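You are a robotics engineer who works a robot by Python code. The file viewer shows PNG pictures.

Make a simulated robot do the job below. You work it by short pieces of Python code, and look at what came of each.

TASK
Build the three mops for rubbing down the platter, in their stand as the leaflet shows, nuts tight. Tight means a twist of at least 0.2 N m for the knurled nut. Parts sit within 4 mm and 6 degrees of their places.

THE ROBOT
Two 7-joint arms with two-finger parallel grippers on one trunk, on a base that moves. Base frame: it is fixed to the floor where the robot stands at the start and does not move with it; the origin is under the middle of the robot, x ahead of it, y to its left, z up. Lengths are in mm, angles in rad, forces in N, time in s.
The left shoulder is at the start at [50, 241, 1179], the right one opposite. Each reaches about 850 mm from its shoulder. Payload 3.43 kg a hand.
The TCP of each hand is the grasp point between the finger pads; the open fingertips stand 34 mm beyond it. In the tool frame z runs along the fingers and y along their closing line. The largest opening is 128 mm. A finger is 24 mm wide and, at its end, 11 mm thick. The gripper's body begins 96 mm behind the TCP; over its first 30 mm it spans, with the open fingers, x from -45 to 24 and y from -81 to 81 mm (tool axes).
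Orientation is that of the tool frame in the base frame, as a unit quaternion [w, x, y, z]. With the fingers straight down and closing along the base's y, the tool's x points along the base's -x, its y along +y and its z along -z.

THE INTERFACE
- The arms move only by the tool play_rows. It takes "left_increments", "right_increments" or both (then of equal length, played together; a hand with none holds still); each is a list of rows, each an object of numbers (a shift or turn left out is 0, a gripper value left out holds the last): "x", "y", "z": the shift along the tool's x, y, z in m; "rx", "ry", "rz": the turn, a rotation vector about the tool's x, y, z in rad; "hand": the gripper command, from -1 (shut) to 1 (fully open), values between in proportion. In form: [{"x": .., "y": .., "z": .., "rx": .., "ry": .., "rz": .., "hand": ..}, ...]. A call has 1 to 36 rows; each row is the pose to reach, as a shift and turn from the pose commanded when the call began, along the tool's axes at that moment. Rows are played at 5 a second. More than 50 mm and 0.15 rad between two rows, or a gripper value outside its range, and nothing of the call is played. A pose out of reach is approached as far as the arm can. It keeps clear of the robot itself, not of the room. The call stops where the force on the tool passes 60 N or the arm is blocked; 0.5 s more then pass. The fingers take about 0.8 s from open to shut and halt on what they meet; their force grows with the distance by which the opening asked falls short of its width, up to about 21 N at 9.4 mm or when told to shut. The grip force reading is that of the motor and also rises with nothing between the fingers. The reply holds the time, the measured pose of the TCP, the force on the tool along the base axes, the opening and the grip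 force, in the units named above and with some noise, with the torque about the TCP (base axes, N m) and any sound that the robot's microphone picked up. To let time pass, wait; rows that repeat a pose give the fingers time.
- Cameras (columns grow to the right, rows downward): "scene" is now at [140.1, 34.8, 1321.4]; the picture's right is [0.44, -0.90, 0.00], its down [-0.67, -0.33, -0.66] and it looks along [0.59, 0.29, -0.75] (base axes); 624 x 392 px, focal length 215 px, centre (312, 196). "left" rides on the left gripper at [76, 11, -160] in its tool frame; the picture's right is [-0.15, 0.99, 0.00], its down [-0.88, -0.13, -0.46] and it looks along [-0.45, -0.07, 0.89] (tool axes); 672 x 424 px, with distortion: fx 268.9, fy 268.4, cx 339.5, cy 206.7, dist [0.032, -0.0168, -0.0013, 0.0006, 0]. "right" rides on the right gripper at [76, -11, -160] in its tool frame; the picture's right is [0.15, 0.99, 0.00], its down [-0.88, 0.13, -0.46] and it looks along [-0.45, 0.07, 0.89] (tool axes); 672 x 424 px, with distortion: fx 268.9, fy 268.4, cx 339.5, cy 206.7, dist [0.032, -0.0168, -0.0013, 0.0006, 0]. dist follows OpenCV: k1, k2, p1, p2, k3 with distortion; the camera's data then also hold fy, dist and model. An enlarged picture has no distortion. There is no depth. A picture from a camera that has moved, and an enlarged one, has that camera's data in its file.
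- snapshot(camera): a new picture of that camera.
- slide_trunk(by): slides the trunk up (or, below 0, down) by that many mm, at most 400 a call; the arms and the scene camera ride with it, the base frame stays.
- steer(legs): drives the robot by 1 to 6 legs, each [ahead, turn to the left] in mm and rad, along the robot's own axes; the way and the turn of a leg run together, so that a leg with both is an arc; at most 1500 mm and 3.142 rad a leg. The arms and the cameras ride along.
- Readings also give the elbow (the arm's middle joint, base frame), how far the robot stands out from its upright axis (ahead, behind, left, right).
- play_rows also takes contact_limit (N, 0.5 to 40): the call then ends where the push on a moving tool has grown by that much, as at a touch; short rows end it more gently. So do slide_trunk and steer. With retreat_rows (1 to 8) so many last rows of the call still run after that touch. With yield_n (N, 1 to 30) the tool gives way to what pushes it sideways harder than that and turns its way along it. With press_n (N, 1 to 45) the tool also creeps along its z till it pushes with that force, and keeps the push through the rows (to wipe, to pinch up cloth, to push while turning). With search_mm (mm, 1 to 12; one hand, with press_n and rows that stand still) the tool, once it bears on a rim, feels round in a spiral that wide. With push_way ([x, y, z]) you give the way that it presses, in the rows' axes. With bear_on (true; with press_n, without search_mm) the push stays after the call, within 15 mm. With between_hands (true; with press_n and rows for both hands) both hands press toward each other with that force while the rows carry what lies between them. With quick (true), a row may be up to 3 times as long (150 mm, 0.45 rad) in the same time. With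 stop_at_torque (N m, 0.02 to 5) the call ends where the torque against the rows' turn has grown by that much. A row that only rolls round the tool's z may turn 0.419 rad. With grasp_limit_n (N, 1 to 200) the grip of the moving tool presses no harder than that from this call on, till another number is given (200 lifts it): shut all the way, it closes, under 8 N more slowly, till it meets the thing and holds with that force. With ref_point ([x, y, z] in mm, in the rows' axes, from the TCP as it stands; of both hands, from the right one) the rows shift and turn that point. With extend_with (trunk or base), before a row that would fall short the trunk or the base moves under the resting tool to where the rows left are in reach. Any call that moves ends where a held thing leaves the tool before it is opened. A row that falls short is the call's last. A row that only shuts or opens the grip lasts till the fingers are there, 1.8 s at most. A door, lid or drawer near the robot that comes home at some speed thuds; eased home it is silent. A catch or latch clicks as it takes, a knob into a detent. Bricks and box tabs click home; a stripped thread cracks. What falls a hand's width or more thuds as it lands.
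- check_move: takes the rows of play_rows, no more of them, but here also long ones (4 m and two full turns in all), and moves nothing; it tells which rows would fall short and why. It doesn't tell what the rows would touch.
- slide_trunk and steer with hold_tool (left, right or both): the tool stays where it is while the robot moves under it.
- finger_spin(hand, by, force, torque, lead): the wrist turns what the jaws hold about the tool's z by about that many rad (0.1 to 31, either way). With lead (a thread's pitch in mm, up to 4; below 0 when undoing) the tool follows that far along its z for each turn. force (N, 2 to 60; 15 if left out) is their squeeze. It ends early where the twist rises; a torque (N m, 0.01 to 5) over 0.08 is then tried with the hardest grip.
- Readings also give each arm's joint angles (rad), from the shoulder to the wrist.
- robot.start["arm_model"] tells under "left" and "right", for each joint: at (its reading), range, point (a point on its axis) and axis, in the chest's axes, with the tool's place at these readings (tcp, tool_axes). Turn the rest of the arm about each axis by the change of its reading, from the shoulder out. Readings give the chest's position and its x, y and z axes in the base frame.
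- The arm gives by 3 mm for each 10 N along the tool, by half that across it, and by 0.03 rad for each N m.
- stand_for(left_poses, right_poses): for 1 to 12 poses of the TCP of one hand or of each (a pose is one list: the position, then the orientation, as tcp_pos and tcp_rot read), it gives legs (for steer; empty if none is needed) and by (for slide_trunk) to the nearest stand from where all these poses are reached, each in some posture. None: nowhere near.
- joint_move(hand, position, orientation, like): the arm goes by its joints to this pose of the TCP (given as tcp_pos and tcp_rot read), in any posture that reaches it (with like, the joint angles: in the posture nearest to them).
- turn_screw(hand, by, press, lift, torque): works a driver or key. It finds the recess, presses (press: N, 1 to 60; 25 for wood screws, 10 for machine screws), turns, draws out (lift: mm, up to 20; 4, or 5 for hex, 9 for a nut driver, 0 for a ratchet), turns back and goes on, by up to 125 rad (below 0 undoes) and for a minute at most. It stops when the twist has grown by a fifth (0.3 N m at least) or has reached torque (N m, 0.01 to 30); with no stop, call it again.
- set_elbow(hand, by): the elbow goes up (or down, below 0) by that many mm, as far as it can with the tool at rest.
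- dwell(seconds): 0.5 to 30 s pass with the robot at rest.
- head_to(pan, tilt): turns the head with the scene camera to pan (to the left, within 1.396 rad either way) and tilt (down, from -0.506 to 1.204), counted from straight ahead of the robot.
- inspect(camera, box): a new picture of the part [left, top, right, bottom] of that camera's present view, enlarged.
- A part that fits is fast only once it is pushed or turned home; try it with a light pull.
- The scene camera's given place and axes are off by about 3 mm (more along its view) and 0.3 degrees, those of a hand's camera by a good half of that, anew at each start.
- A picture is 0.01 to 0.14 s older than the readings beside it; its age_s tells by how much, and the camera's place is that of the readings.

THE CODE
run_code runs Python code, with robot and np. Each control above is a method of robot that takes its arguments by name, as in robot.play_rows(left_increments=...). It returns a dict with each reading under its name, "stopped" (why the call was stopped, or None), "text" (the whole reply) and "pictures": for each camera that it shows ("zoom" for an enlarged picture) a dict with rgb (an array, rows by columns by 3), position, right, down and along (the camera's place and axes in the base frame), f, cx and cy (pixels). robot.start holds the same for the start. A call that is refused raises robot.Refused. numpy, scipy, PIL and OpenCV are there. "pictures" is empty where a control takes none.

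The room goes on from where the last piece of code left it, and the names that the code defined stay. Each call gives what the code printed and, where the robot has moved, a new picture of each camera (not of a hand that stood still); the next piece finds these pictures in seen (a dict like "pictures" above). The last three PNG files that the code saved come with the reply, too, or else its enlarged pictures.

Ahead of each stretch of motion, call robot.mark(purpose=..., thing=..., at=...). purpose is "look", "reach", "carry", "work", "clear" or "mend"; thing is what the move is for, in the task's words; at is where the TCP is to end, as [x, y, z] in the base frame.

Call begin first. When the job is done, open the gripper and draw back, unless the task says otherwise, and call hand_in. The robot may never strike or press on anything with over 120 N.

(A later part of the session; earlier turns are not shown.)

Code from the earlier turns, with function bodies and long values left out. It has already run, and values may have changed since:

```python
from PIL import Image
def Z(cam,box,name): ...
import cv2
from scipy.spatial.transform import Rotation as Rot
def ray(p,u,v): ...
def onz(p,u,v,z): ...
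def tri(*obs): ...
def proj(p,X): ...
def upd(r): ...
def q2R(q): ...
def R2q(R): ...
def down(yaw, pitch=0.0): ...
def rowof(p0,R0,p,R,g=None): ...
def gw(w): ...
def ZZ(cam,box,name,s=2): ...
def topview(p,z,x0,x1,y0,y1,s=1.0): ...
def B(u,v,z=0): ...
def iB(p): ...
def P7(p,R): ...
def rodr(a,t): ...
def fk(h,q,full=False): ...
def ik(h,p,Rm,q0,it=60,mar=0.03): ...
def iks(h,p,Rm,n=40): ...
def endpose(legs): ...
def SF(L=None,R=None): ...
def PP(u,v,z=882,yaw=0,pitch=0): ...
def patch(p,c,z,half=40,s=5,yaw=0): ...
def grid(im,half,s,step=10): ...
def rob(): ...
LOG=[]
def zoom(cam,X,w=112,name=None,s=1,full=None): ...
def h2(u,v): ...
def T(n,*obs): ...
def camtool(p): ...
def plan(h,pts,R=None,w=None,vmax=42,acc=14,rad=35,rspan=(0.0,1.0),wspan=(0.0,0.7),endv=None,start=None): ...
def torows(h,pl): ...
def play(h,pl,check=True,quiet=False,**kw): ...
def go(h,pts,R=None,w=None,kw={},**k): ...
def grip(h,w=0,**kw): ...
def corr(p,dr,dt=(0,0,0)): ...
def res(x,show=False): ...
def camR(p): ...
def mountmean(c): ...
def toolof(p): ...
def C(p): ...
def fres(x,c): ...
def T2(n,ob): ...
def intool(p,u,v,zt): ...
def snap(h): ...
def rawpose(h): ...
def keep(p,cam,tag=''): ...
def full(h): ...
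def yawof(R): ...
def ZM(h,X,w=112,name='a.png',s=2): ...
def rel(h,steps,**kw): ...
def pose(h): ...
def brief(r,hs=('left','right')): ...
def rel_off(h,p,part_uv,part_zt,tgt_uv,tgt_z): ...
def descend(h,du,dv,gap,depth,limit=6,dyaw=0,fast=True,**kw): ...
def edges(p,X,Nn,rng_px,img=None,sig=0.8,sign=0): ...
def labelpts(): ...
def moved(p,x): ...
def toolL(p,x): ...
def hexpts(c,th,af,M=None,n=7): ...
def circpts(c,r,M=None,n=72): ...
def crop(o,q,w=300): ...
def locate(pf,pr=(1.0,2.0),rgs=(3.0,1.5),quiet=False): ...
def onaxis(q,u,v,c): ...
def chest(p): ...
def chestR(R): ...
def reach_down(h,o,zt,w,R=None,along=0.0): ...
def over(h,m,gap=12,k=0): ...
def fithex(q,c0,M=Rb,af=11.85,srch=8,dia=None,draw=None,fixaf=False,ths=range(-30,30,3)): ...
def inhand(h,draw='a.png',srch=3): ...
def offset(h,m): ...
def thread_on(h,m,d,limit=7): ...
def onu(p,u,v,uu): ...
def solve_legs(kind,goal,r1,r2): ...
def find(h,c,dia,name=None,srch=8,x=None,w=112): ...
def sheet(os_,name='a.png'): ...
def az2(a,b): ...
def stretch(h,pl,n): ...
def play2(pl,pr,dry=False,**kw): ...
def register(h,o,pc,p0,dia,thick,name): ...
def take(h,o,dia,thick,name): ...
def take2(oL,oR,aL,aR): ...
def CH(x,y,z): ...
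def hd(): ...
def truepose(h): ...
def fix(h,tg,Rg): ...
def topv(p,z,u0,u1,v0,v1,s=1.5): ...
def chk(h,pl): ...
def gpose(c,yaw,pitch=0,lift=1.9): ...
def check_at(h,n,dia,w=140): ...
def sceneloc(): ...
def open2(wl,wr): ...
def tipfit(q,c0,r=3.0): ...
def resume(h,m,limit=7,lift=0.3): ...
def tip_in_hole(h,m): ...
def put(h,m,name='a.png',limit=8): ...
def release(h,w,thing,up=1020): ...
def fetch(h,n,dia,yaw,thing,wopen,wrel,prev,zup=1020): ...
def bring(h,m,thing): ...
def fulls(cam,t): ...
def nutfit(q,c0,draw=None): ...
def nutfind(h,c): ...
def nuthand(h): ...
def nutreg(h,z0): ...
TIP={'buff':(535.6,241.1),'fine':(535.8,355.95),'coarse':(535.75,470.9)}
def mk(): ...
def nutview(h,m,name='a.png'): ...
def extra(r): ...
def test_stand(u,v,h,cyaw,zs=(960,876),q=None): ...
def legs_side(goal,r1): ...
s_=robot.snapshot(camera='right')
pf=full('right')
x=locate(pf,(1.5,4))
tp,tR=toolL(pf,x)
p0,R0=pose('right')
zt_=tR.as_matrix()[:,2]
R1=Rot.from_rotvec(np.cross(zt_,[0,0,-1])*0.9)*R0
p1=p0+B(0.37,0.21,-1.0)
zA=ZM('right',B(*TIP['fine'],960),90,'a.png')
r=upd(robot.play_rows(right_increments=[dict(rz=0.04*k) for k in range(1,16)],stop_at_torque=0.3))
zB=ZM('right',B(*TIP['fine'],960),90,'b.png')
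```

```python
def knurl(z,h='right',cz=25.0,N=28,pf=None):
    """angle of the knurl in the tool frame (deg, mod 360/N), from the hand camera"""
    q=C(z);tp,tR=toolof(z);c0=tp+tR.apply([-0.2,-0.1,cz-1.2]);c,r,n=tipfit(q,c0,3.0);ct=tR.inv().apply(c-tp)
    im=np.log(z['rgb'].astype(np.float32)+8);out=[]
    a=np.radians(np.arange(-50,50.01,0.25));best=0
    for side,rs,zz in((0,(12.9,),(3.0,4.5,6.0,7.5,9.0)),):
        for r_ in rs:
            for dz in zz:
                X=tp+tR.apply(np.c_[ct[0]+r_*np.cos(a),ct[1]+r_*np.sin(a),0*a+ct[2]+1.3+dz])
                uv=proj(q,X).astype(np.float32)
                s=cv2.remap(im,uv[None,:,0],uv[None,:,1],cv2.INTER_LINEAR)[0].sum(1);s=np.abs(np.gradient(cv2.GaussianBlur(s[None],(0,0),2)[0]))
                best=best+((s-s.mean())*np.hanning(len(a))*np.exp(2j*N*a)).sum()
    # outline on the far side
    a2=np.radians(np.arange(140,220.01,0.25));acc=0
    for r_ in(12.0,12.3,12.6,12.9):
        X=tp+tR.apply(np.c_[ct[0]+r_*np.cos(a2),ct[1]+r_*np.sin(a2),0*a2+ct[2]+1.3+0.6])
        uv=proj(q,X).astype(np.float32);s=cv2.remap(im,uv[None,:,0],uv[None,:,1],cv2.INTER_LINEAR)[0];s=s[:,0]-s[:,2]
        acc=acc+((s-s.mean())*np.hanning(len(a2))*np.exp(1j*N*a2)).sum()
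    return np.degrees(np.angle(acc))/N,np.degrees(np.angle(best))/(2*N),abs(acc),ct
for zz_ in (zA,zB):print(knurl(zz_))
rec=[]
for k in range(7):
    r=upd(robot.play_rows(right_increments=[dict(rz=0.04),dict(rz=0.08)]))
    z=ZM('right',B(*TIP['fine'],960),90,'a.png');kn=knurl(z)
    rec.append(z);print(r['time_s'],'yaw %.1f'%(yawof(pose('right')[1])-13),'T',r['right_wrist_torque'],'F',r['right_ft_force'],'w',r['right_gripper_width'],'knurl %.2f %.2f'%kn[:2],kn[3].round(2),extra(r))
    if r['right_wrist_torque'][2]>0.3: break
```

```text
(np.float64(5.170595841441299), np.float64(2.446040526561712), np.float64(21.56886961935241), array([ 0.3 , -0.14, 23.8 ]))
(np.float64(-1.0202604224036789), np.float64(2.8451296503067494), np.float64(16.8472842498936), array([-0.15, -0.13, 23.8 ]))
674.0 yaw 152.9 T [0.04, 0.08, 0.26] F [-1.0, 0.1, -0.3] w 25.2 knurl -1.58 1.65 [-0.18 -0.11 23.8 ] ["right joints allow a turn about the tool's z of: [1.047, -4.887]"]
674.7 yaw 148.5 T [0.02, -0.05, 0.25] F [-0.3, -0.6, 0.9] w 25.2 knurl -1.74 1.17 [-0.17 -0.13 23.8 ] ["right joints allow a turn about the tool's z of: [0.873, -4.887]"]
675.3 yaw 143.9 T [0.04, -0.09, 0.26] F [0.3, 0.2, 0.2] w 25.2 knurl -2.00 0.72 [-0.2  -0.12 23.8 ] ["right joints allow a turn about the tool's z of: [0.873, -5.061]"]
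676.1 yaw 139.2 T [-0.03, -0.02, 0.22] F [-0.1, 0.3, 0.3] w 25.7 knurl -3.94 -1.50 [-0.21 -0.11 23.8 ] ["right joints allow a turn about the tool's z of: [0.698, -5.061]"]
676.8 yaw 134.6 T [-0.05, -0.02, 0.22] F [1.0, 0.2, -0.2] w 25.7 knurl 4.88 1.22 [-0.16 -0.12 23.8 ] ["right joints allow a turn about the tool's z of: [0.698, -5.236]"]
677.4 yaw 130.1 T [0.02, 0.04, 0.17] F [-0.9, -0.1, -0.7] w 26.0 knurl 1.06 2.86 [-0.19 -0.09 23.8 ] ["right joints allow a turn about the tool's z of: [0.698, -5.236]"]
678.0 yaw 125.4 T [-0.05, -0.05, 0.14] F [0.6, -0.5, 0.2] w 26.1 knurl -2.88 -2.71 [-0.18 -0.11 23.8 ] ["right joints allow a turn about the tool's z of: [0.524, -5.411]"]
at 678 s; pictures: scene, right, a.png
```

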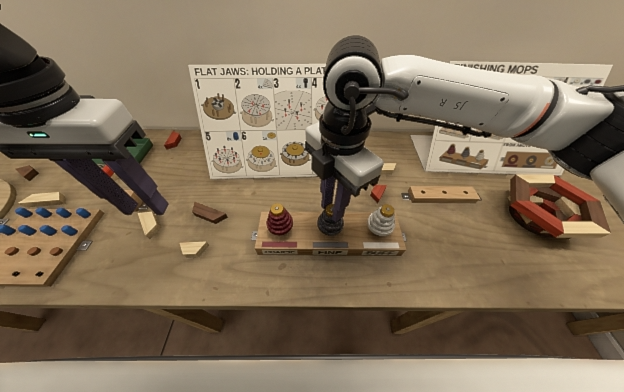

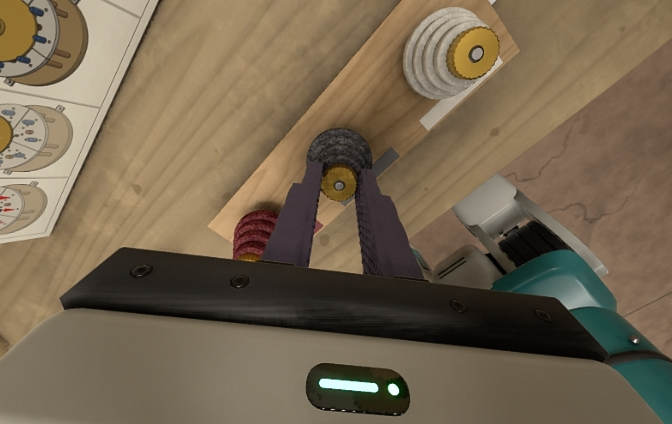

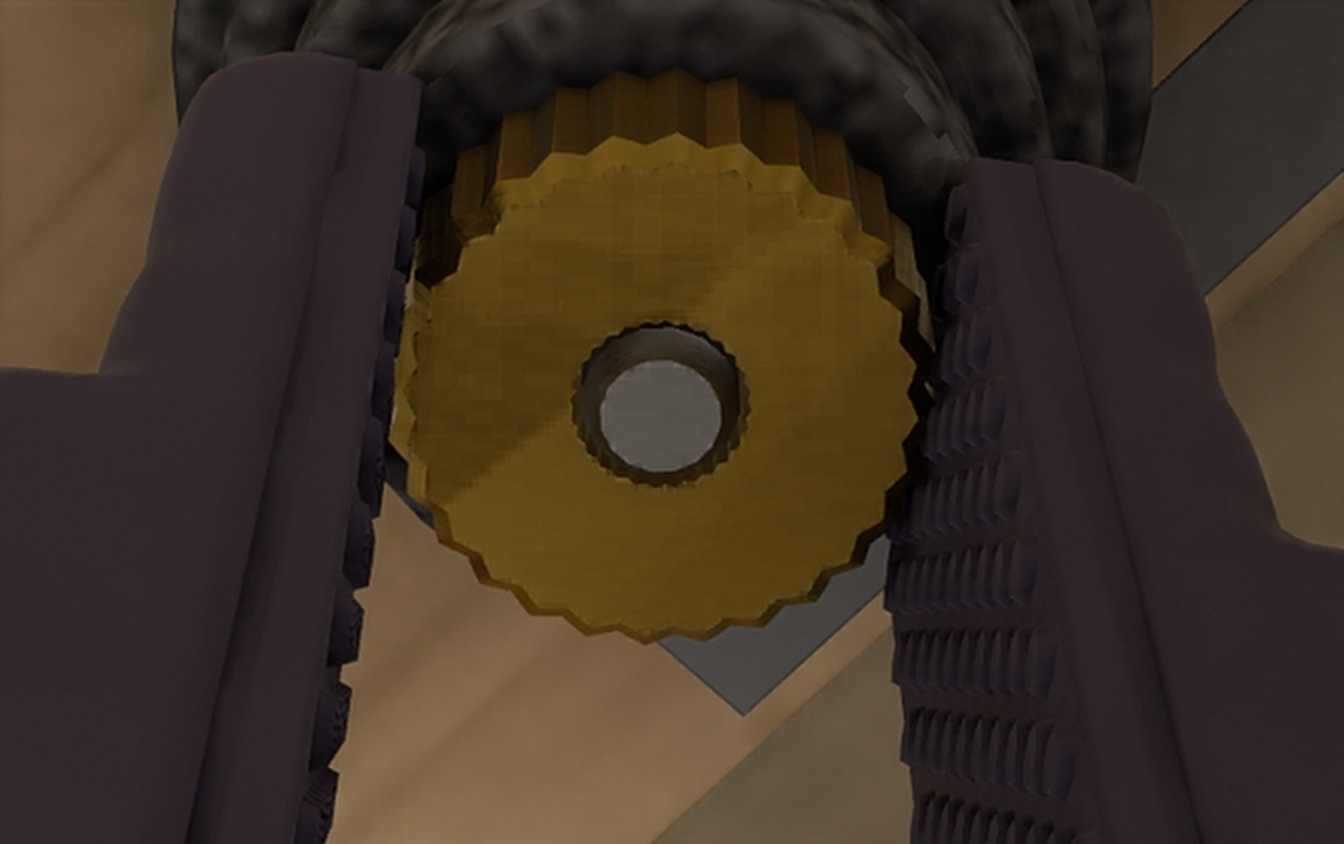

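```python
cand=[]
for i,p in enumerate(LOG):
    if p['cam']!='scene' and p['f']>1000 and p.get('t',0)>380:
        tp_,tR_=toolof(p);b=iB(tp_)
        if abs(b[0]-536)<4 and b[2]<988: cand.append(i);print(i,p['cam'],p['t'],round(p['f']),b.round(1),round(yawof(tR_)-13),iB(onz(p,p['rgb'].shape[1]/2,p['rgb'].shape[0]/2,961)).round(0))
```

```text
363 left 387.0 1990 [535.8 469.7 987. ] 130 [536. 470. 961.]
366 left 431.5 1990 [536.2 473.6 985.8] -109 [535. 471. 961.]
384 right 500.2 1993 [537.  242.5 985.4] 100 [536. 241. 961.]
386 right 534.5 1990 [536.2 239.6 985.4] 122 [536. 241. 961.]
388 right 534.5 1600 [536.2 239.6 985.4] 122 [536. 241. 961.]
421 right 633.4 1993 [535.1 355.5 987. ] 110 [536. 355. 961.]
424 right 667.5 1993 [535.2 354.9 986.8] -169 [536. 356. 961.]
426 right 667.5 2578 [535.2 354.9 986.8] -169 [536. 356. 961.]
427 right 667.5 2588 [535.2 354.9 986.8] -169 [536. 241. 961.]
428 right 667.5 2588 [535.2 354.9 986.8] -169 [536. 471. 961.]
433 right 668.4 1993 [535.7 355.3 985. ] -169 [536. 356. 961.]
435 right 673.3 1990 [536.2 356.4 985.1] 158 [536. 356. 961.]
437 right 674.0 1993 [534.9 354.8 985.1] 153 [536. 356. 961.]
439 right 674.7 1990 [536.4 355.5 985.8] 148 [536. 356. 961.]
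441 right 675.3 1993 [535.5 355.3 985. ] 144 [536. 356. 961.]
443 right 676.1 1993 [534.5 354.  985.1] 139 [536. 356. 961.]
445 right 676.8 1990 [535.  355.4 983.3] 135 [536. 356. 961.]
447 right 677.4 1993 [534.8 355.2 985.6] 130 [536. 356. 961.]
449 right 678.0 1990 [536.3 355.3 986. ] 125 [536. 356. 961.]
at 678 s; pictures: none, as the robot has not moved
```

```python
tiles=[]
for i in [363,366,384,386,421,424,435,441,449]:
    p=LOG[i];q=C(p);tp_,tR_=toolof(p)
    c0=tp_+tR_.apply([0,0,tp_[2]-962]);c0=onz(q,p['rgb'].shape[1]/2,p['rgb'].shape[0]/2,962) if False else c0
    o=nutfit(q,np.r_[c0[:2],960.6]);cb=o['c']
    ct,rt,nt=tipfit(q,np.r_[cb[:2],962],3.0)
    cb,rb,nb=tipfit(q,np.r_[ct[:2],960.6],4.36)
    v=(ct-np.array(q['position']));lat=v[:2]/-v[2];dlt=-np.dot(cb[:2]-ct[:2],lat)/np.dot(lat,lat)
    print(i,p['t'],'tip r %.2f n %d bore r %.2f n %d'%(rt,nt,rb,nb),'protrusion %.2f'%(1.4+dlt))
    u,v_=proj(q,ct)[0];im=(255*(p['rgb']/255.)**0.55).astype(np.uint8)
    M=np.float32([[3.5,0,210-3.5*u],[0,3.5,210-3.5*v_]]);t_=cv2.warpAffine(im,M,(420,400),flags=cv2.INTER_CUBIC)
    for cc,rr,col in((ct,3.0,(0,255,0)),(np.r_[ct[:2],960.5],4.36,(255,0,255))):
        for a,b in proj(q,circpts(cc,rr,None,48)[0]):cv2.circle(t_,(int(round(3.5*(a-u)+210)),int(round(3.5*(b-v_)+210))),1,col,-1)
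    cv2.putText(t_,str(i),(5,25),0,0.8,(255,255,255),2);tiles.append(t_)
Image.fromarray(np.vstack([np.hstack(tiles[k:k+3]) for k in (0,3,6)])).save('a.png')
```

```text
363 387.0 tip r 2.98 n 37 bore r 4.38 n 37 protrusion 0.49
366 431.5 tip r 2.97 n 37 bore r 4.34 n 33 protrusion 1.48
384 500.2 tip r 2.95 n 37 bore r 4.37 n 37 protrusion 0.59
386 534.5 tip r 2.96 n 37 bore r 4.35 n 31 protrusion 1.37
421 633.4 tip r 2.96 n 37 bore r 4.38 n 37 protrusion 0.52
424 667.5 tip r 2.96 n 37 bore r 3.99 n 29 protrusion 2.57
435 673.3 tip r 2.95 n 37 bore r 3.97 n 29 protrusion 2.49
441 675.3 tip r 2.95 n 37 bore r 4.28 n 25 protrusion 1.14
449 678.0 tip r 2.98 n 37 bore r 4.38 n 29 protrusion 1.31
at 678 s; pictures: a.png
```

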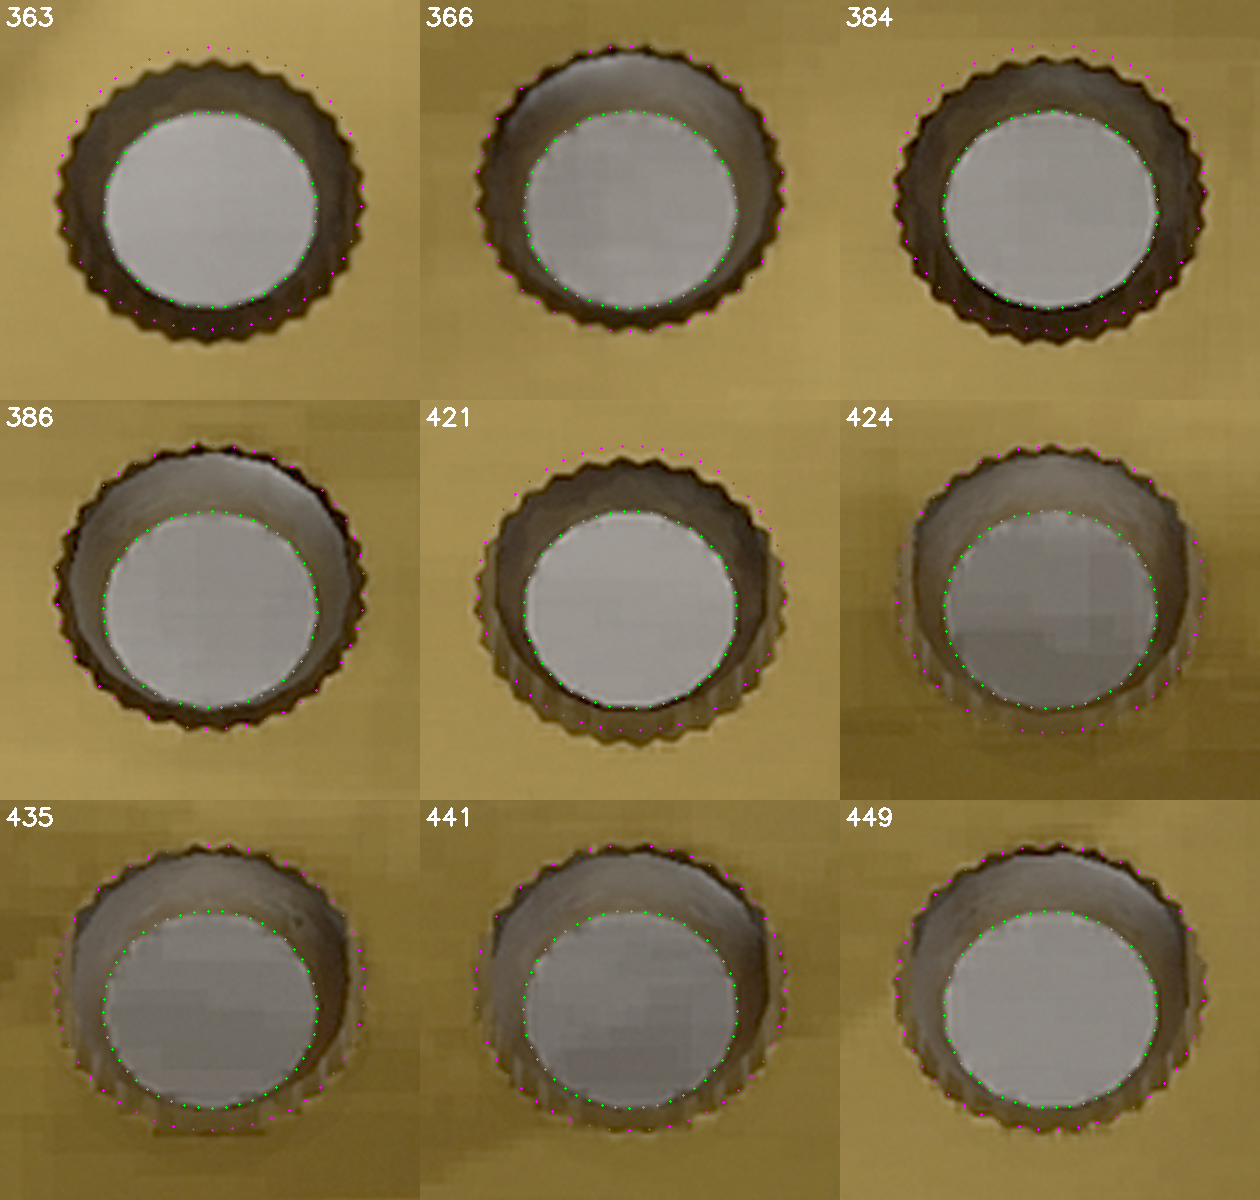

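```python
p0,R0=pose('right');tg=CH(335,-235,1085)
pl=plan('right',[p0+[0,0,85],tg],R0,w=80,rad=30,wspan=(0.25,1))
robot.mark(purpose='clear',thing='knurled nut of the fine mop',at=[float(x) for x in tg])
if chk('right',pl):
    r=upd(robot.play_rows(right_increments=[dict(hand=gw(44))]));print(r['right_gripper_width'])
    r=go('right',[p0+[0,0,85],tg],R0,w=80,rad=30,wspan=(0.25,1))
    pf=robot.snapshot(camera='scene')['pictures']['scene'];Image.fromarray(pf['rgb']).resize((1248,784),Image.LANCZOS).save('s.png')
    z=ZM('scene',B(536,356,925),170,'a.png')
    z=ZM('left',B(536,380,925),260,'b.png')
```

```text
10 every row is in reach
44.2
t 681.1 stopped None
  right uvz [ 473.69  171.46 1087.2 ] cam-raw [-0.7 -0.  -1.8] yaw 125.29 zax [0.0012, 0.0043] F [ 0.5 -0.3 -0.4] T [0.02, 0.0, 0.0] w 80.0 gf 0.0 q [ 1.81  1.02 -1.34  2.17 -1.2   1.85  2.18]
at 681 s; pictures: scene, right, s.png, a.png, b.png
```

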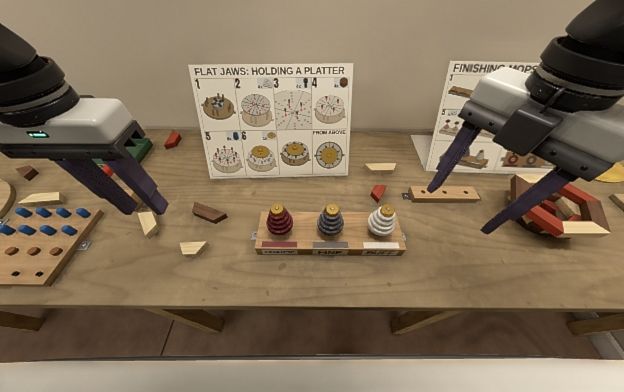

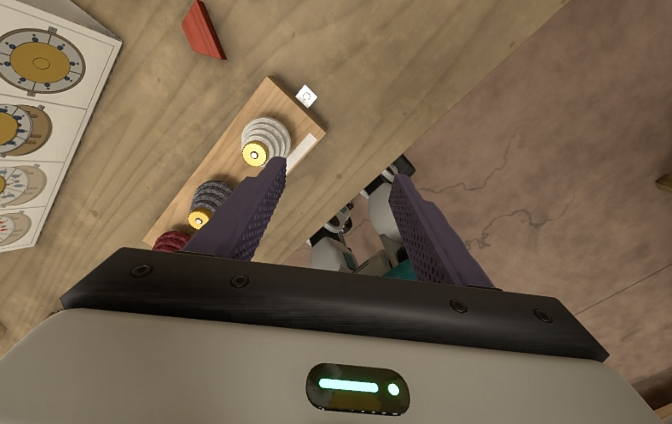

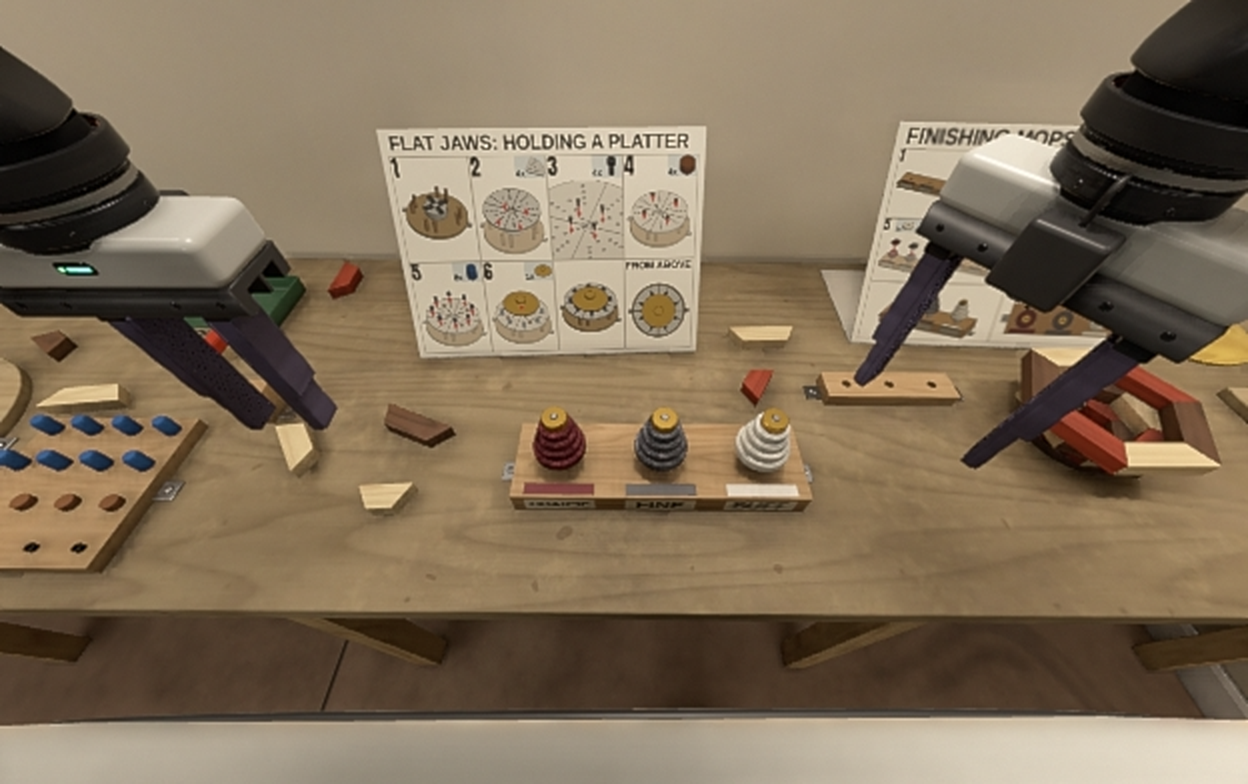

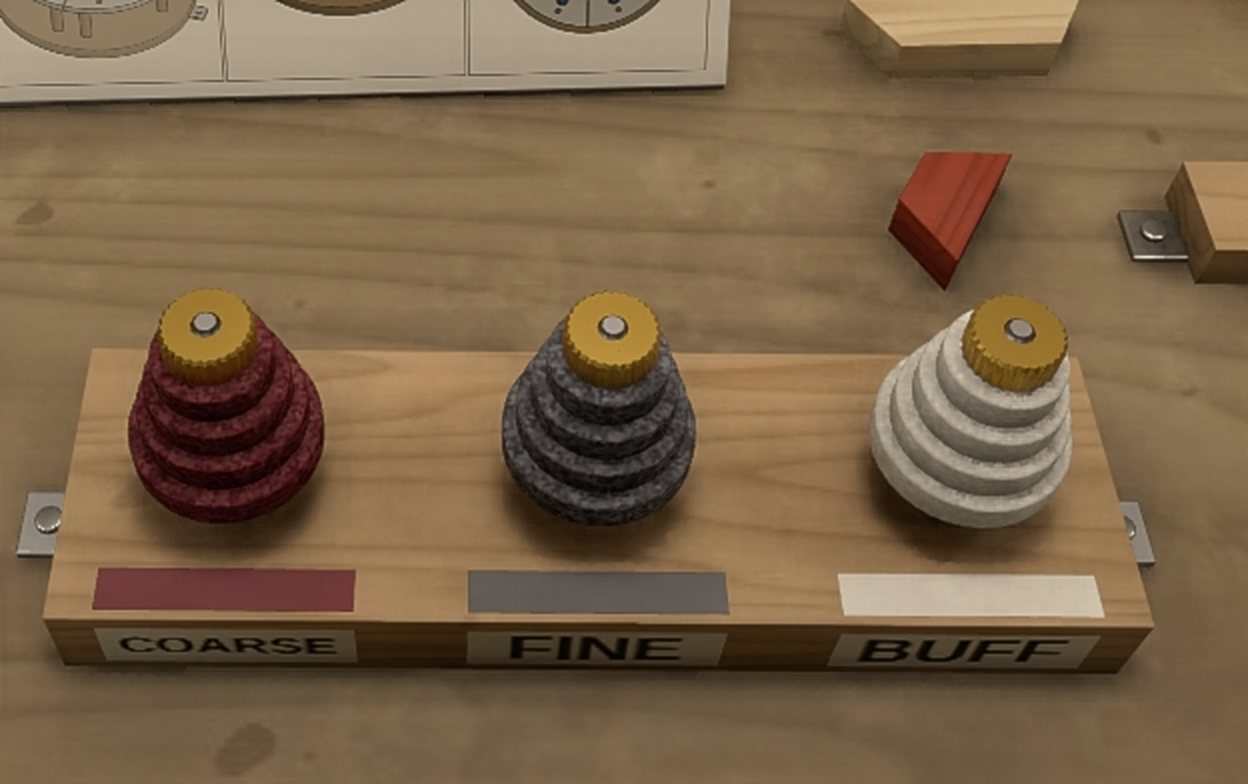

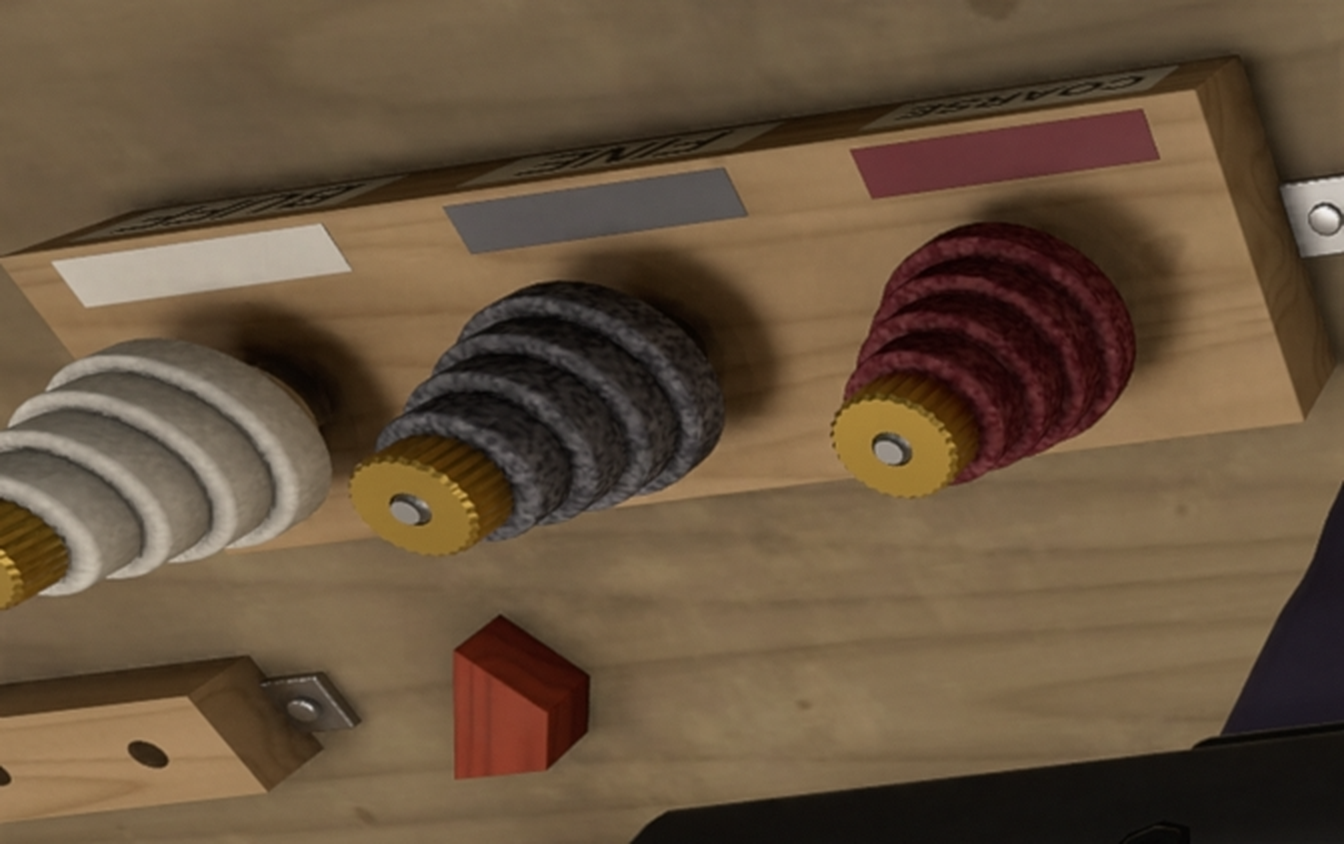

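Request:
hand_in()

```text
Handed in.
```

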